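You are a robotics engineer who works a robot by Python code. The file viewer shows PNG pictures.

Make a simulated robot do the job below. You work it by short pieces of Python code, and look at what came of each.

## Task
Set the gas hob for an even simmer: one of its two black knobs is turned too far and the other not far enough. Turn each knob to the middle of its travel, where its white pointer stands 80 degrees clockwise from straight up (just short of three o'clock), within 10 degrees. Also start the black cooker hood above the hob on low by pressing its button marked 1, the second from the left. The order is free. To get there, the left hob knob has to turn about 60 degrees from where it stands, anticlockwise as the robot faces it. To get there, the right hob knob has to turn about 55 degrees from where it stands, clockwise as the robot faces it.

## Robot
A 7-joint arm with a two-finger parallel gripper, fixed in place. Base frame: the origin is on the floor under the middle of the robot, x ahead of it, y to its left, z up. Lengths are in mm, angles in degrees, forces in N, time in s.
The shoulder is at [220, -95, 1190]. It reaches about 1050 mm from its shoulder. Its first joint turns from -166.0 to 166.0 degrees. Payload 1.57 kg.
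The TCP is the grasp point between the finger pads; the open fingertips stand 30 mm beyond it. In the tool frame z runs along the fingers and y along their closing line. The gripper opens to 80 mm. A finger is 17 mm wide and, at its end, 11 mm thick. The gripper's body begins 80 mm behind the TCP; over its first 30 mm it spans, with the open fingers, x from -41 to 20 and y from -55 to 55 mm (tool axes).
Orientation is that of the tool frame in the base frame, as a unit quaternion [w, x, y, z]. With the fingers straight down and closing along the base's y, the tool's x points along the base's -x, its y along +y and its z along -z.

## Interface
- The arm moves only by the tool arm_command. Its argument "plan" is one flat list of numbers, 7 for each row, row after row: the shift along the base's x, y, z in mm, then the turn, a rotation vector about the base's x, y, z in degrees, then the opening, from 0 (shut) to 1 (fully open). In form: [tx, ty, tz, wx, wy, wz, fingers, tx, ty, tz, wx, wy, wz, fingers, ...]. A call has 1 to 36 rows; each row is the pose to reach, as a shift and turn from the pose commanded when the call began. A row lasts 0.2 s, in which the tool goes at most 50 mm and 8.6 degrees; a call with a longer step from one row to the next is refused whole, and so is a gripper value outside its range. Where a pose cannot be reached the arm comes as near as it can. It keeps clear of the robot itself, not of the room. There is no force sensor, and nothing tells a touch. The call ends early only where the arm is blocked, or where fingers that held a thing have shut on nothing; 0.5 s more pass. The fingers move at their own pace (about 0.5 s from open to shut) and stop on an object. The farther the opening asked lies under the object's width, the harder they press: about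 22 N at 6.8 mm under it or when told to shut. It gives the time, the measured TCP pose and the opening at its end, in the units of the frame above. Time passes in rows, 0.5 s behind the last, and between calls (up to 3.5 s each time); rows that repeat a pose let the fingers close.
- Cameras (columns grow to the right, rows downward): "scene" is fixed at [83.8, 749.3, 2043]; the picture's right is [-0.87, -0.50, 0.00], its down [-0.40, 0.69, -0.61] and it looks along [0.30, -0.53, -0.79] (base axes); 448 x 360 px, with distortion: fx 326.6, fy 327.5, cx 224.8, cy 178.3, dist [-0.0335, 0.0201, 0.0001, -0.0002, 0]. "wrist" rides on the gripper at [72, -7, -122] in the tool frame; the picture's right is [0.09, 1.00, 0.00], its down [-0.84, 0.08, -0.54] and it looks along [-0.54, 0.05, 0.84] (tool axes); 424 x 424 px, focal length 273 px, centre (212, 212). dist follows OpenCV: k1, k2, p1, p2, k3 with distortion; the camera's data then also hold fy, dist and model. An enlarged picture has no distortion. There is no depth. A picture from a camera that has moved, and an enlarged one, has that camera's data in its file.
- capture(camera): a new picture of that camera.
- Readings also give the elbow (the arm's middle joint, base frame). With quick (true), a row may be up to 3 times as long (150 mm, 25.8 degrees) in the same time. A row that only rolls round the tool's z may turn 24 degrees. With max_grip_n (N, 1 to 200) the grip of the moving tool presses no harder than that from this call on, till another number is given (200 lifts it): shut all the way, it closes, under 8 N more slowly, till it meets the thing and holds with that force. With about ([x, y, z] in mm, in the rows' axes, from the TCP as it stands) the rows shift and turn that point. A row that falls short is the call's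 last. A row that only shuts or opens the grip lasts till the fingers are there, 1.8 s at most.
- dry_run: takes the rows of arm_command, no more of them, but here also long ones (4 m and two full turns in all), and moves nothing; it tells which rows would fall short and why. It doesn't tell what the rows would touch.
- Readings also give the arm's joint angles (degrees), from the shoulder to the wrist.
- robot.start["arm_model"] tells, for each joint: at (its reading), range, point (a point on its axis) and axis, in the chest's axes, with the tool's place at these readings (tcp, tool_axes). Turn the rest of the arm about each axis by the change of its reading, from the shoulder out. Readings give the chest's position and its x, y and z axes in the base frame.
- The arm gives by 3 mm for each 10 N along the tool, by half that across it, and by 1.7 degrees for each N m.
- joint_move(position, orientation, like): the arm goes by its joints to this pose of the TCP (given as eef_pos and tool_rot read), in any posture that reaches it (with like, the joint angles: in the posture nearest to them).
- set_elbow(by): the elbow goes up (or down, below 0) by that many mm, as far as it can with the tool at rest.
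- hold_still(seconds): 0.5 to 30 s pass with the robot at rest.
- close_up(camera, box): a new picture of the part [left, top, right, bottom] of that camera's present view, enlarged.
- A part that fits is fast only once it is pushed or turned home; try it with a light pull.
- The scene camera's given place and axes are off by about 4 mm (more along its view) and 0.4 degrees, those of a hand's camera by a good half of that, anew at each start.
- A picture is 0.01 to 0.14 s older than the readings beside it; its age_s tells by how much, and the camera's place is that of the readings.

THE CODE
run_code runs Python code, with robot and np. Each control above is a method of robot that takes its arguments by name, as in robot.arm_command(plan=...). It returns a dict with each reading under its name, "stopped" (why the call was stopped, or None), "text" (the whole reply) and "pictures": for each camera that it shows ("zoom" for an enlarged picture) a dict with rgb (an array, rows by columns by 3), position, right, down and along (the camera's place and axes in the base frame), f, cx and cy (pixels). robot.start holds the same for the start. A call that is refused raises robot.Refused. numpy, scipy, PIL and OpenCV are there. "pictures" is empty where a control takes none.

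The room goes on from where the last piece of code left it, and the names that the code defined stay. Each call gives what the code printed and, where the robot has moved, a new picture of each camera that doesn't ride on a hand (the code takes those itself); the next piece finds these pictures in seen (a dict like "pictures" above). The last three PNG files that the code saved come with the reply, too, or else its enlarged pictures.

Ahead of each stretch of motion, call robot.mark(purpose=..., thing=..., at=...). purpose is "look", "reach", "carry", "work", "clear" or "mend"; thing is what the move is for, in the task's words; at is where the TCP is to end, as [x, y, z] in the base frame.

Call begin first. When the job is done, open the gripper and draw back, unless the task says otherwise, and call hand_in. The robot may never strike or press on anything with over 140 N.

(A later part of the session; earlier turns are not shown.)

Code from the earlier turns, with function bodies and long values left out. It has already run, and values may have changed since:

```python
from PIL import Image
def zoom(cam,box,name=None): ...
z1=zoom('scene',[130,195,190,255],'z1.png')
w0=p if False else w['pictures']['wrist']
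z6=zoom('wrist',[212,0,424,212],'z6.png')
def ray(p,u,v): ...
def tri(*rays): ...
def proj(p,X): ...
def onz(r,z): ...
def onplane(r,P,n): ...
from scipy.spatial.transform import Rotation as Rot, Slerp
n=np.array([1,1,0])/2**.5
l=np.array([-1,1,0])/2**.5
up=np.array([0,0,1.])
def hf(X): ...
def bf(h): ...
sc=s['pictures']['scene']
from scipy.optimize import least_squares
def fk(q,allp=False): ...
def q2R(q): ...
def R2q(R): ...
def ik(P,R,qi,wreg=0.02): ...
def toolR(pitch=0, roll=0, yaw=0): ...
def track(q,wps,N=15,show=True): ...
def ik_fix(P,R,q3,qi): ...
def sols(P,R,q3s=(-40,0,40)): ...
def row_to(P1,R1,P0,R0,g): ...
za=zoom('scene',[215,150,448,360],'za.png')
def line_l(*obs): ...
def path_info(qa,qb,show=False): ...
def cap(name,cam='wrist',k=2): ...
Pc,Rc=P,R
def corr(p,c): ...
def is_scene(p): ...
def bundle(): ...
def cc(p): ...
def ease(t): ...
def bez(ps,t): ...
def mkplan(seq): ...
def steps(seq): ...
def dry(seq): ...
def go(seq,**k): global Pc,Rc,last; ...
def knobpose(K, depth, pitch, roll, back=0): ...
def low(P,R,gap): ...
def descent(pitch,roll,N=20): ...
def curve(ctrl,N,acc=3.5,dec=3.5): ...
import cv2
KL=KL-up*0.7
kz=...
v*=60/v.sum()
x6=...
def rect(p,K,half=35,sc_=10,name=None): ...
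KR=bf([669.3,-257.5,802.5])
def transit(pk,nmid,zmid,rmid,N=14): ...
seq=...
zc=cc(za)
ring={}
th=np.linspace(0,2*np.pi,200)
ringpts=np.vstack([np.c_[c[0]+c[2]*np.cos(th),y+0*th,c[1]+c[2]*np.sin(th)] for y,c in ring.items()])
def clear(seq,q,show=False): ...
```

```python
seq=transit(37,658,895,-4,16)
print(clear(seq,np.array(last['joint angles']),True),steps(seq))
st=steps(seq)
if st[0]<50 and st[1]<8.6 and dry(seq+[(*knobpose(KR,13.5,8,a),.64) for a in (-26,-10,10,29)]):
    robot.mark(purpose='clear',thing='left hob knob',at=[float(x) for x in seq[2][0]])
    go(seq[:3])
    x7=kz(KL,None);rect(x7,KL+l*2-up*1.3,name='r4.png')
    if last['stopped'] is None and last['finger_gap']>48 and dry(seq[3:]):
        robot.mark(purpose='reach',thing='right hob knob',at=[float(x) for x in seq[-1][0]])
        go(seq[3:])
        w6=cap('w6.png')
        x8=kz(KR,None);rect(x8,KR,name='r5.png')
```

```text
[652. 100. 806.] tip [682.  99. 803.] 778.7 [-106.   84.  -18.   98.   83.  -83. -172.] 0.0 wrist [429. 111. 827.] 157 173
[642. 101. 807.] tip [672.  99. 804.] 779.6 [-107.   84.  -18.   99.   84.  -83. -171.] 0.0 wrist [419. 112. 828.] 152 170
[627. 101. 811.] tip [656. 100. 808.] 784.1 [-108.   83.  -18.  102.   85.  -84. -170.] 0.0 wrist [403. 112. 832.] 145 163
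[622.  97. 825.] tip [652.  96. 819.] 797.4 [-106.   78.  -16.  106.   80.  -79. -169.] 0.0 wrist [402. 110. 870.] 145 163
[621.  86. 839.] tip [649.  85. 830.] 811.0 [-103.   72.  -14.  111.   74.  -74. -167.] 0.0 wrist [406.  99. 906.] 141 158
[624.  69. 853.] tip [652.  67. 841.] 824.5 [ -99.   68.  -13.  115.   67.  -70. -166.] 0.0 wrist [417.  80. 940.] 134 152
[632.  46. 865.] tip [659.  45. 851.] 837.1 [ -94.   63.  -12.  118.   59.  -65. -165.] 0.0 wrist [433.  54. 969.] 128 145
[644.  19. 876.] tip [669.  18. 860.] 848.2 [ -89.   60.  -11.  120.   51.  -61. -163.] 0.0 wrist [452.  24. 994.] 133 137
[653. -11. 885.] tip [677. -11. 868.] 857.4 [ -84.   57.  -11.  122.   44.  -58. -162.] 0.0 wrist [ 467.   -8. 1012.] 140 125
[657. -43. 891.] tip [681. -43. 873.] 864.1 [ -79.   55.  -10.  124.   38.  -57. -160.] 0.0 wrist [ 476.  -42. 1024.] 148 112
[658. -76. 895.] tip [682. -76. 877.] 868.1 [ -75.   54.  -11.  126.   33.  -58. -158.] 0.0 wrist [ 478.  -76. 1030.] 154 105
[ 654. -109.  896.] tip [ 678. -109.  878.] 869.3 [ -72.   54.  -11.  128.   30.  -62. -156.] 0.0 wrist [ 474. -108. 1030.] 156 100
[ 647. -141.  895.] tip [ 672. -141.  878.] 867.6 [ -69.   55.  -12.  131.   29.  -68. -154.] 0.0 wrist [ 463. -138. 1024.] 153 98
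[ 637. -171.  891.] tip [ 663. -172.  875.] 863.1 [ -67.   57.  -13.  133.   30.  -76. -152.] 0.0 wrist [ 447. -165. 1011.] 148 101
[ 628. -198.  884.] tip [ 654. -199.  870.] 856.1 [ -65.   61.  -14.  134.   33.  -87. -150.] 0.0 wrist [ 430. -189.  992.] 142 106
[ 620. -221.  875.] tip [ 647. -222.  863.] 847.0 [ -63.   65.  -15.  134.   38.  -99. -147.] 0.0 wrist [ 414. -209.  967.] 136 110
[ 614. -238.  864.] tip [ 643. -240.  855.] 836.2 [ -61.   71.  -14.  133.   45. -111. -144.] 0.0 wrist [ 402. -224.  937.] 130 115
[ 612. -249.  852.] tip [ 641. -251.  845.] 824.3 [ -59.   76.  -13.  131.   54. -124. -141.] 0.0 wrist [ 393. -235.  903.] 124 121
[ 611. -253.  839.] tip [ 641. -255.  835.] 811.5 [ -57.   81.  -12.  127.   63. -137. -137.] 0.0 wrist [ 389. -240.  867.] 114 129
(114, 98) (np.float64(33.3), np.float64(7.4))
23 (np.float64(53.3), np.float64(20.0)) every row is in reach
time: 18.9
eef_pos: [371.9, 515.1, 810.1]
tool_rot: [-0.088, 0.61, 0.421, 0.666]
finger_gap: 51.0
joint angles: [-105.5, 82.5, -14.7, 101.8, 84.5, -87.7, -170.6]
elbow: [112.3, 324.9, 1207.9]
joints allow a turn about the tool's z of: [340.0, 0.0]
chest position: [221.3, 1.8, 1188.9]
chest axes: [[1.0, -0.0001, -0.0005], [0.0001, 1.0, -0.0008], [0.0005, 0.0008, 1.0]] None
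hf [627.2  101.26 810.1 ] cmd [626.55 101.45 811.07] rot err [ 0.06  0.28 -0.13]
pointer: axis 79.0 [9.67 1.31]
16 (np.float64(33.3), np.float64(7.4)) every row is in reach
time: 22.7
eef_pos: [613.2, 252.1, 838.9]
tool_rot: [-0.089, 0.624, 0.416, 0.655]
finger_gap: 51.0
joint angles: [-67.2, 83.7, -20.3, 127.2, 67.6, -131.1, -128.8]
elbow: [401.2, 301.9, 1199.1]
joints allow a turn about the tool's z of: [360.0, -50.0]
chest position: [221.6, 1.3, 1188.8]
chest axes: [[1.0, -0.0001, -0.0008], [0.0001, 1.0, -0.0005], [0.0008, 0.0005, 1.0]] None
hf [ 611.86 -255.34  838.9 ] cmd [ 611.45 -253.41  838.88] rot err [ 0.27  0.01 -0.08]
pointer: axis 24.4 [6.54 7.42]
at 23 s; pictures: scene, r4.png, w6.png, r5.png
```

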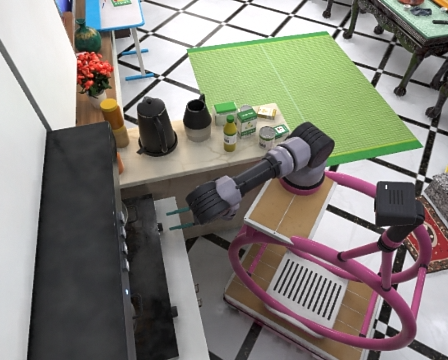

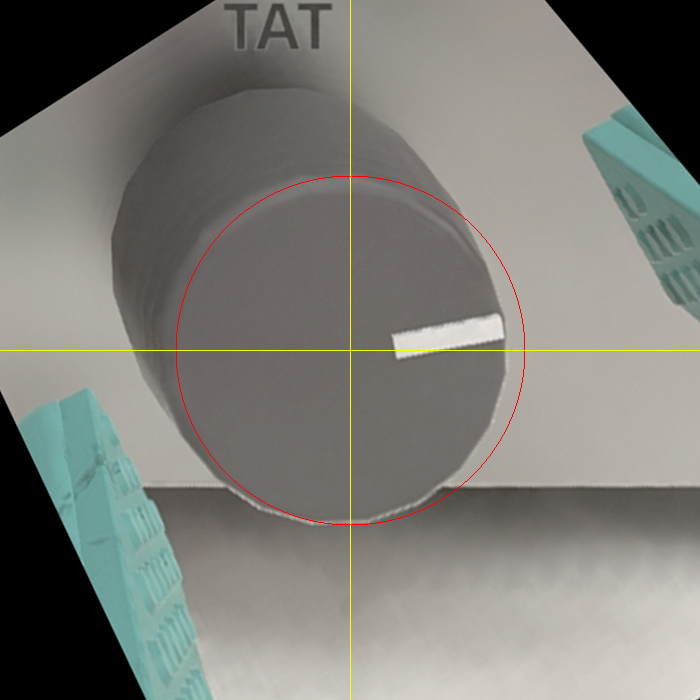

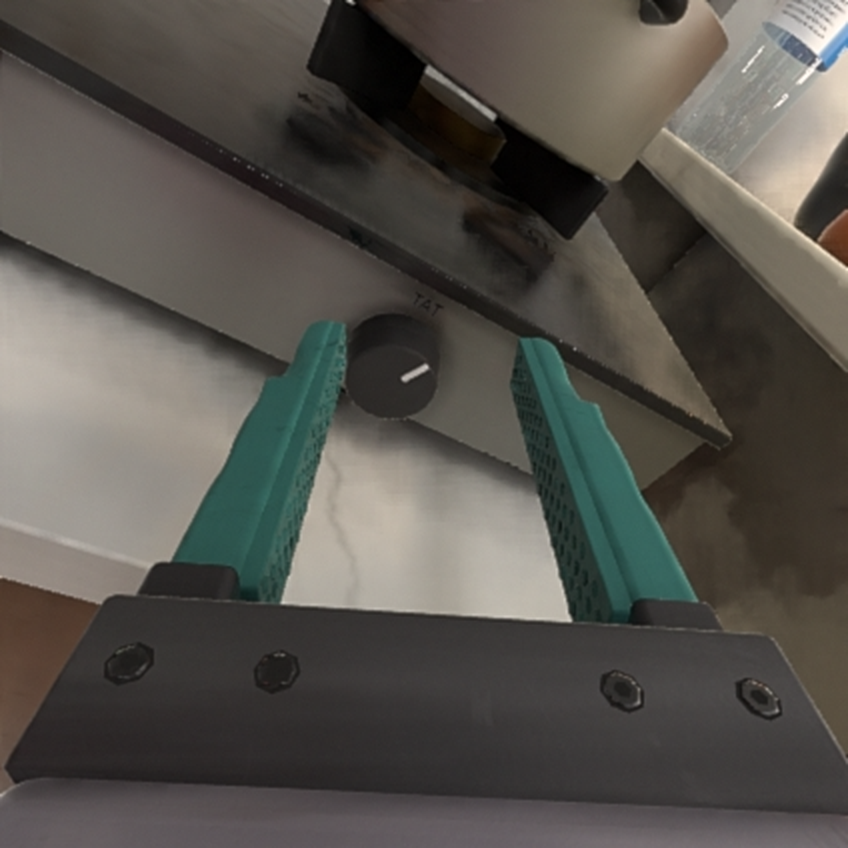

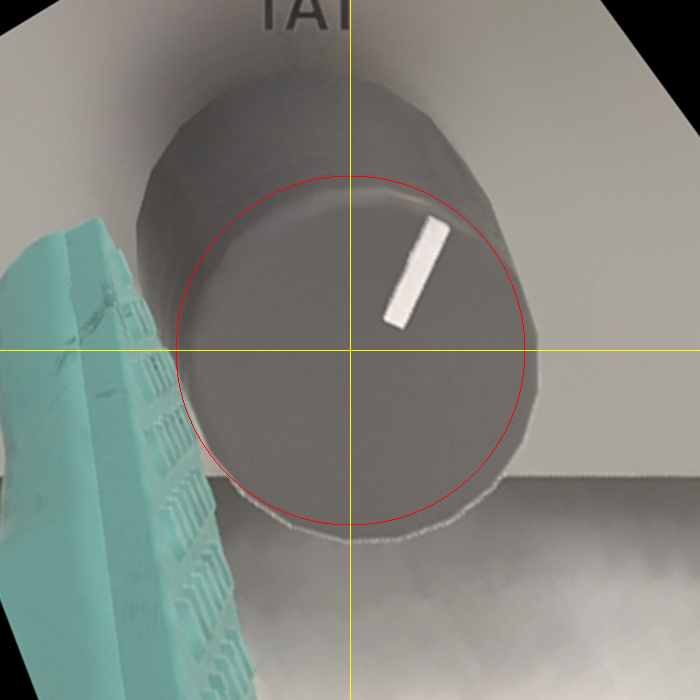

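```python
KR=bf([669.3,-258,801.6])
P1,R1=knobpose(KR,13.5,8,-26)
print(low(P1,R1,51))
seq=[(P,R1,.64) for x,P in curve([Pc,P1-R1.apply([0,0,35])+up*3,P1-R1.apply([0,0,28]),P1],6,2,3)]+[(P1,R1,0)]
v=np.array([3,6,8,8,8,8,7.5,5,2.]);v*=55.5/v.sum()
turn=[(*knobpose(KR,13.5,8,-26+a),0) for a in np.cumsum(v)]
if dry(seq+turn):
    robot.mark(purpose='reach',thing='right hob knob',at=[float(x) for x in P1])
    go(seq)
    x9=kz(KR,None);rect(x9,KR,name='r6.png')
    if last['stopped'] is None and 35<last['finger_gap']<41 and np.linalg.norm(np.array(last['eef_pos'])-P1)<4:
        robot.mark(purpose='work',thing='right hob knob',at=[float(x) for x in turn[-1][0]])
        go(turn)
        w7=cap('w7.png')
        x10=kz(KR,None);rect(x10,KR,name='r7.png')
```

```text
777.4
16 (np.float64(14.7), np.float64(8.0)) every row is in reach
time: 25.3
eef_pos: [643.3, 279.9, 804.8]
tool_rot: [-0.086, 0.623, 0.417, 0.656]
finger_gap: 38.4
joint angles: [-67.1, 86.9, -21.5, 118.0, 61.4, -121.0, -136.2]
elbow: [404.2, 298.9, 1174.1]
joints allow a turn about the tool's z of: [360.0, -60.0]
chest position: [221.7, 1.3, 1188.8]
chest axes: [[1.0, 0.0, -0.0009], [0.0, 1.0, -0.0004], [0.0009, 0.0004, 1.0]] None
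hf [ 652.8  -256.96  804.8 ] cmd [ 653.04 -256.47  804.73] rot err [-0.11 -0.04 -0.2 ]
pointer: axis 24.7 [5.53 8.51]
time: 27.4
eef_pos: [647.2, 276.2, 804.8]
tool_rot: [-0.415, 0.739, 0.122, 0.516]
finger_gap: 38.4
joint angles: [-48.7, 83.1, -10.6, 117.6, 45.4, -130.8, -93.1]
elbow: [513.5, 228.2, 1205.5]
joints allow a turn about the tool's z of: [360.0, -120.0]
chest position: [221.5, -0.3, 1190.1]
chest axes: [[1.0, 0.0001, -0.0011], [-0.0001, 1.0, 0.0], [0.0011, 0.0, 1.0]] None
hf [ 652.94 -262.34  804.8 ] cmd [ 653.04 -259.71  804.63] rot err [-0.31  0.06 -0.74]
pointer: axis 80.1 [10.95  0.93]
at 27 s; pictures: scene, r6.png, w7.png, r7.png
```

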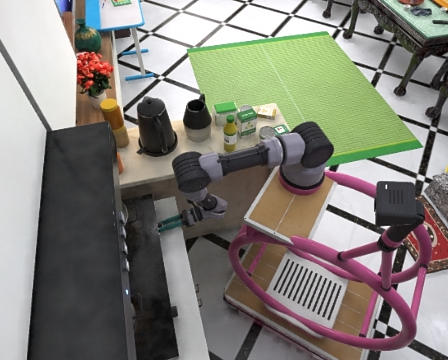

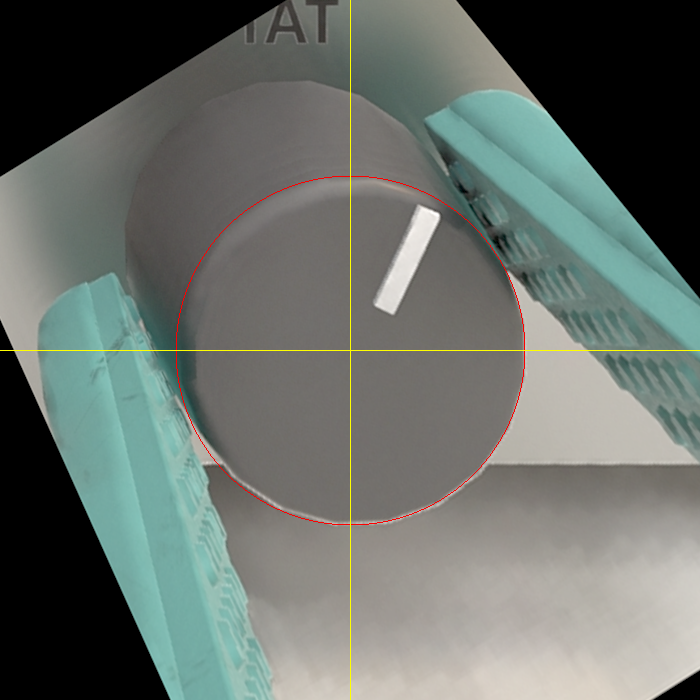

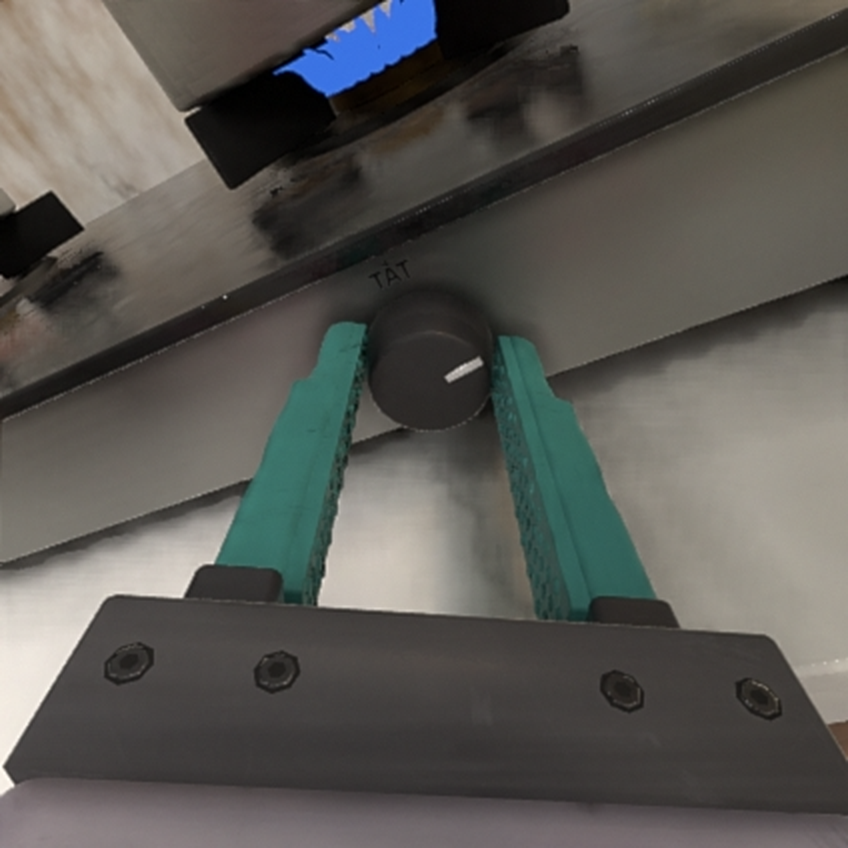

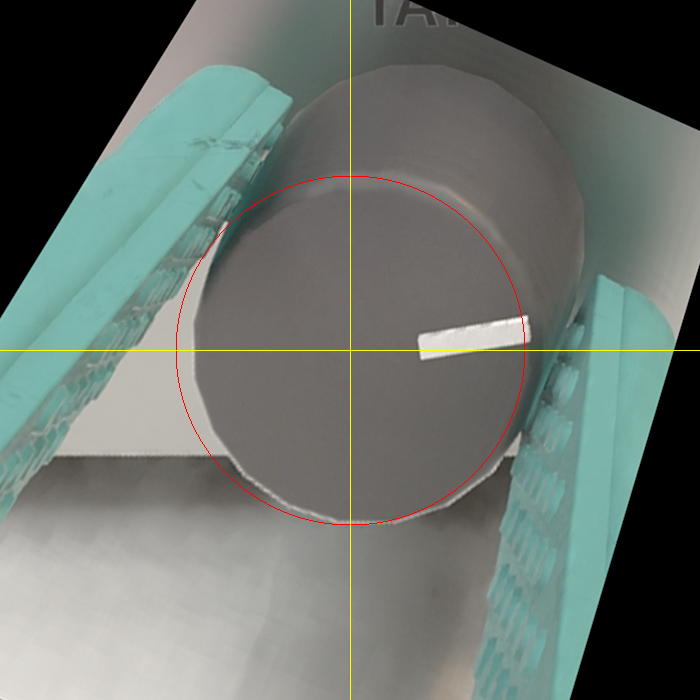

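```python
Pa,Ra=knobpose(KR,13.5,8,29.5,back=10);Pa2=knobpose(KR,13.5,8,29.5,back=27)[0]+up*2
Pe=bf([570,-272,860])
seq=[(Pc,Rc,.64),(Pa,Ra,.64),(Pa2,Ra,.64)]+[(P,Ra,g) for (x,P),g in zip(curve([Pa2,Pa2-n*35+up*10,Pe],5,1,3),(.64,.75,1,1,1))]
print(clear(seq,np.array(last['joint angles']),True))
if dry(seq):
    robot.mark(purpose='clear',thing='right hob knob',at=[float(x) for x in Pe])
    go(seq)
    w8=cap('w8.png')
    x11=kz(KR,None);rect(x11,KR)
    x12=zoom('scene',[95,210,230,330],'x12.png')
    s1=cap('s1.png','scene',3)
```

```text
[ 653. -260.  805.] tip [ 683. -258.  801.] 775.6 [ -49.   83.  -11.  117.   45. -131.  -93.] 0.0 wrist [ 430. -275.  832.] 137 185
[ 643. -260.  806.] tip [ 673. -258.  802.] 776.9 [ -48.   83.  -10.  119.   46. -133.  -92.] 0.0 wrist [ 420. -276.  833.] 136 183
[ 626. -262.  810.] tip [ 656. -260.  806.] 780.9 [ -46.   83.   -9.  121.   47. -138.  -92.] 0.0 wrist [ 403. -277.  837.] 135 178
[ 610. -262.  817.] tip [ 639. -260.  813.] 787.7 [ -43.   83.   -7.  124.   48. -142.  -91.] 0.0 wrist [ 387. -278.  844.] 137 172
[ 592. -265.  830.] tip [ 622. -263.  826.] 798.8 [ -40.   82.   -5.  127.   49. -147.  -90.] 0.0 wrist [ 369. -280.  857.] 143 163
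[ 579. -268.  845.] tip [ 609. -266.  841.] 809.0 [ -38.   80.   -5.  130.   49. -151.  -90.] 0.0 wrist [ 356. -284.  872.] 151 155
[ 572. -271.  856.] tip [ 602. -269.  852.] 819.5 [ -37.   79.   -4.  132.   49. -152.  -90.] 0.0 wrist [ 350. -286.  883.] 157 149
[ 570. -272.  860.] tip [ 600. -270.  856.] 823.9 [ -36.   79.   -4.  133.   49. -153.  -90.] 0.0 wrist [ 347. -287.  887.] 160 147
(135, 147)
8 (np.float64(22.3), 0) every row is in reach
time: 29.7
eef_pos: [594.8, 211.1, 859.7]
tool_rot: [-0.42, 0.738, 0.127, 0.512]
finger_gap: 79.9
joint angles: [-36.7, 78.6, -4.3, 133.3, 49.7, -153.4, -89.4]
elbow: [571.4, 163.3, 1235.8]
joints allow a turn about the tool's z of: [360.0, -130.0]
chest position: [221.4, -0.3, 1190.1]
chest axes: [[1.0, 0.0, -0.001], [0.0, 1.0, -0.0001], [0.001, 0.0001, 1.0]] None
hf [ 569.86 -271.32  859.7 ] cmd [ 570. -272.  860.] rot err [-0.15  0.06  0.19]
pointer: axis 80.0 [11.06  0.8 ]
at 30 s; pictures: scene, w8.png, x12.png, s1.png
```

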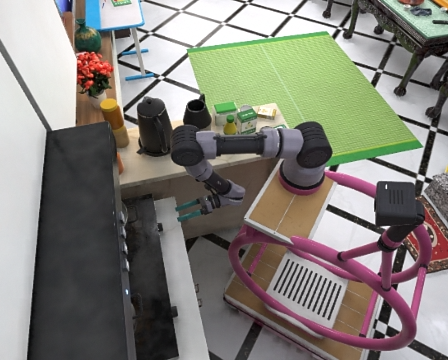

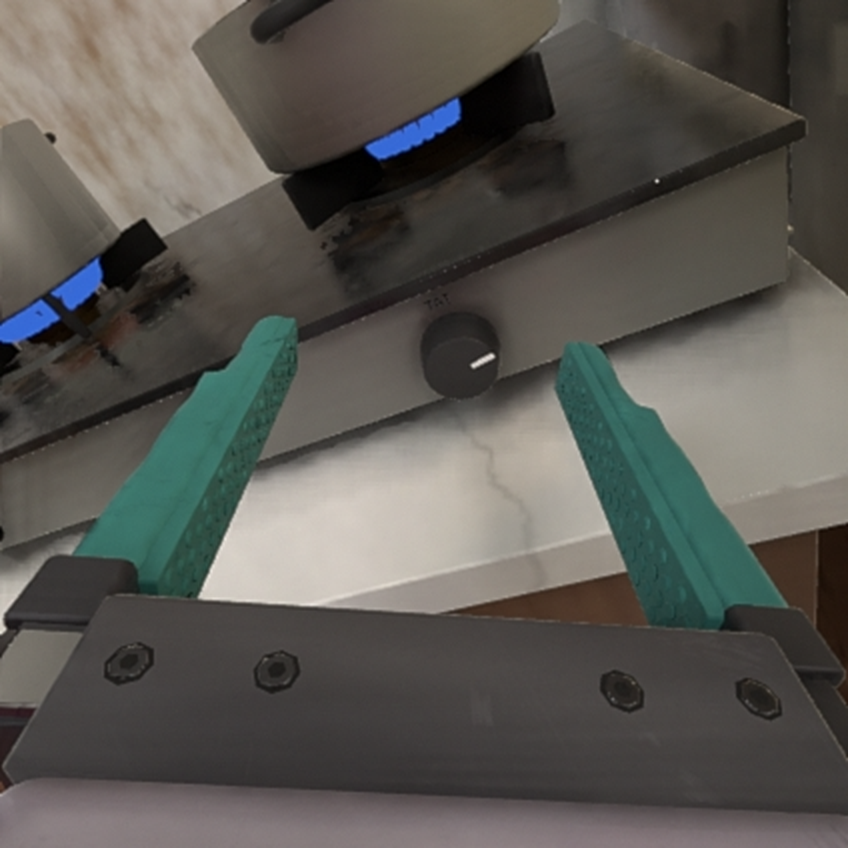

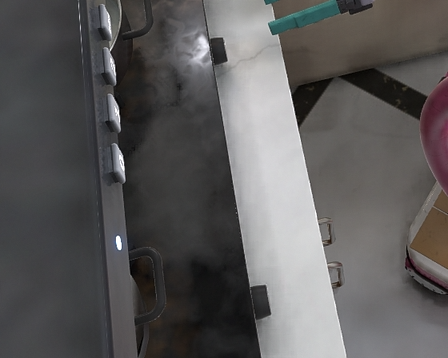

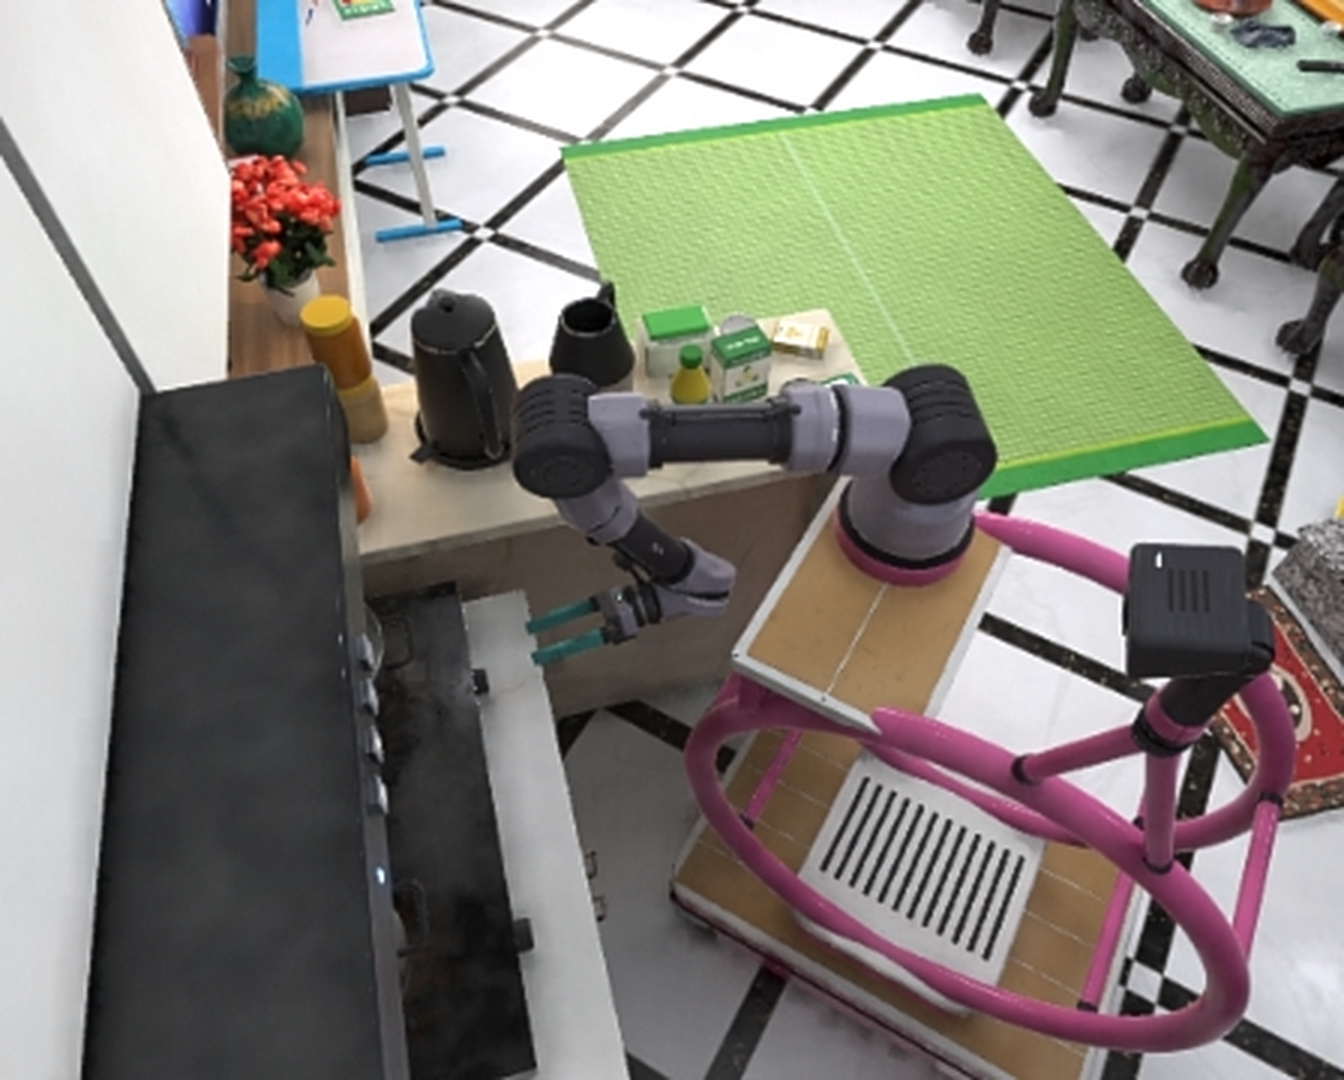

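Request:
hand_in()

```text
Handed in.
```

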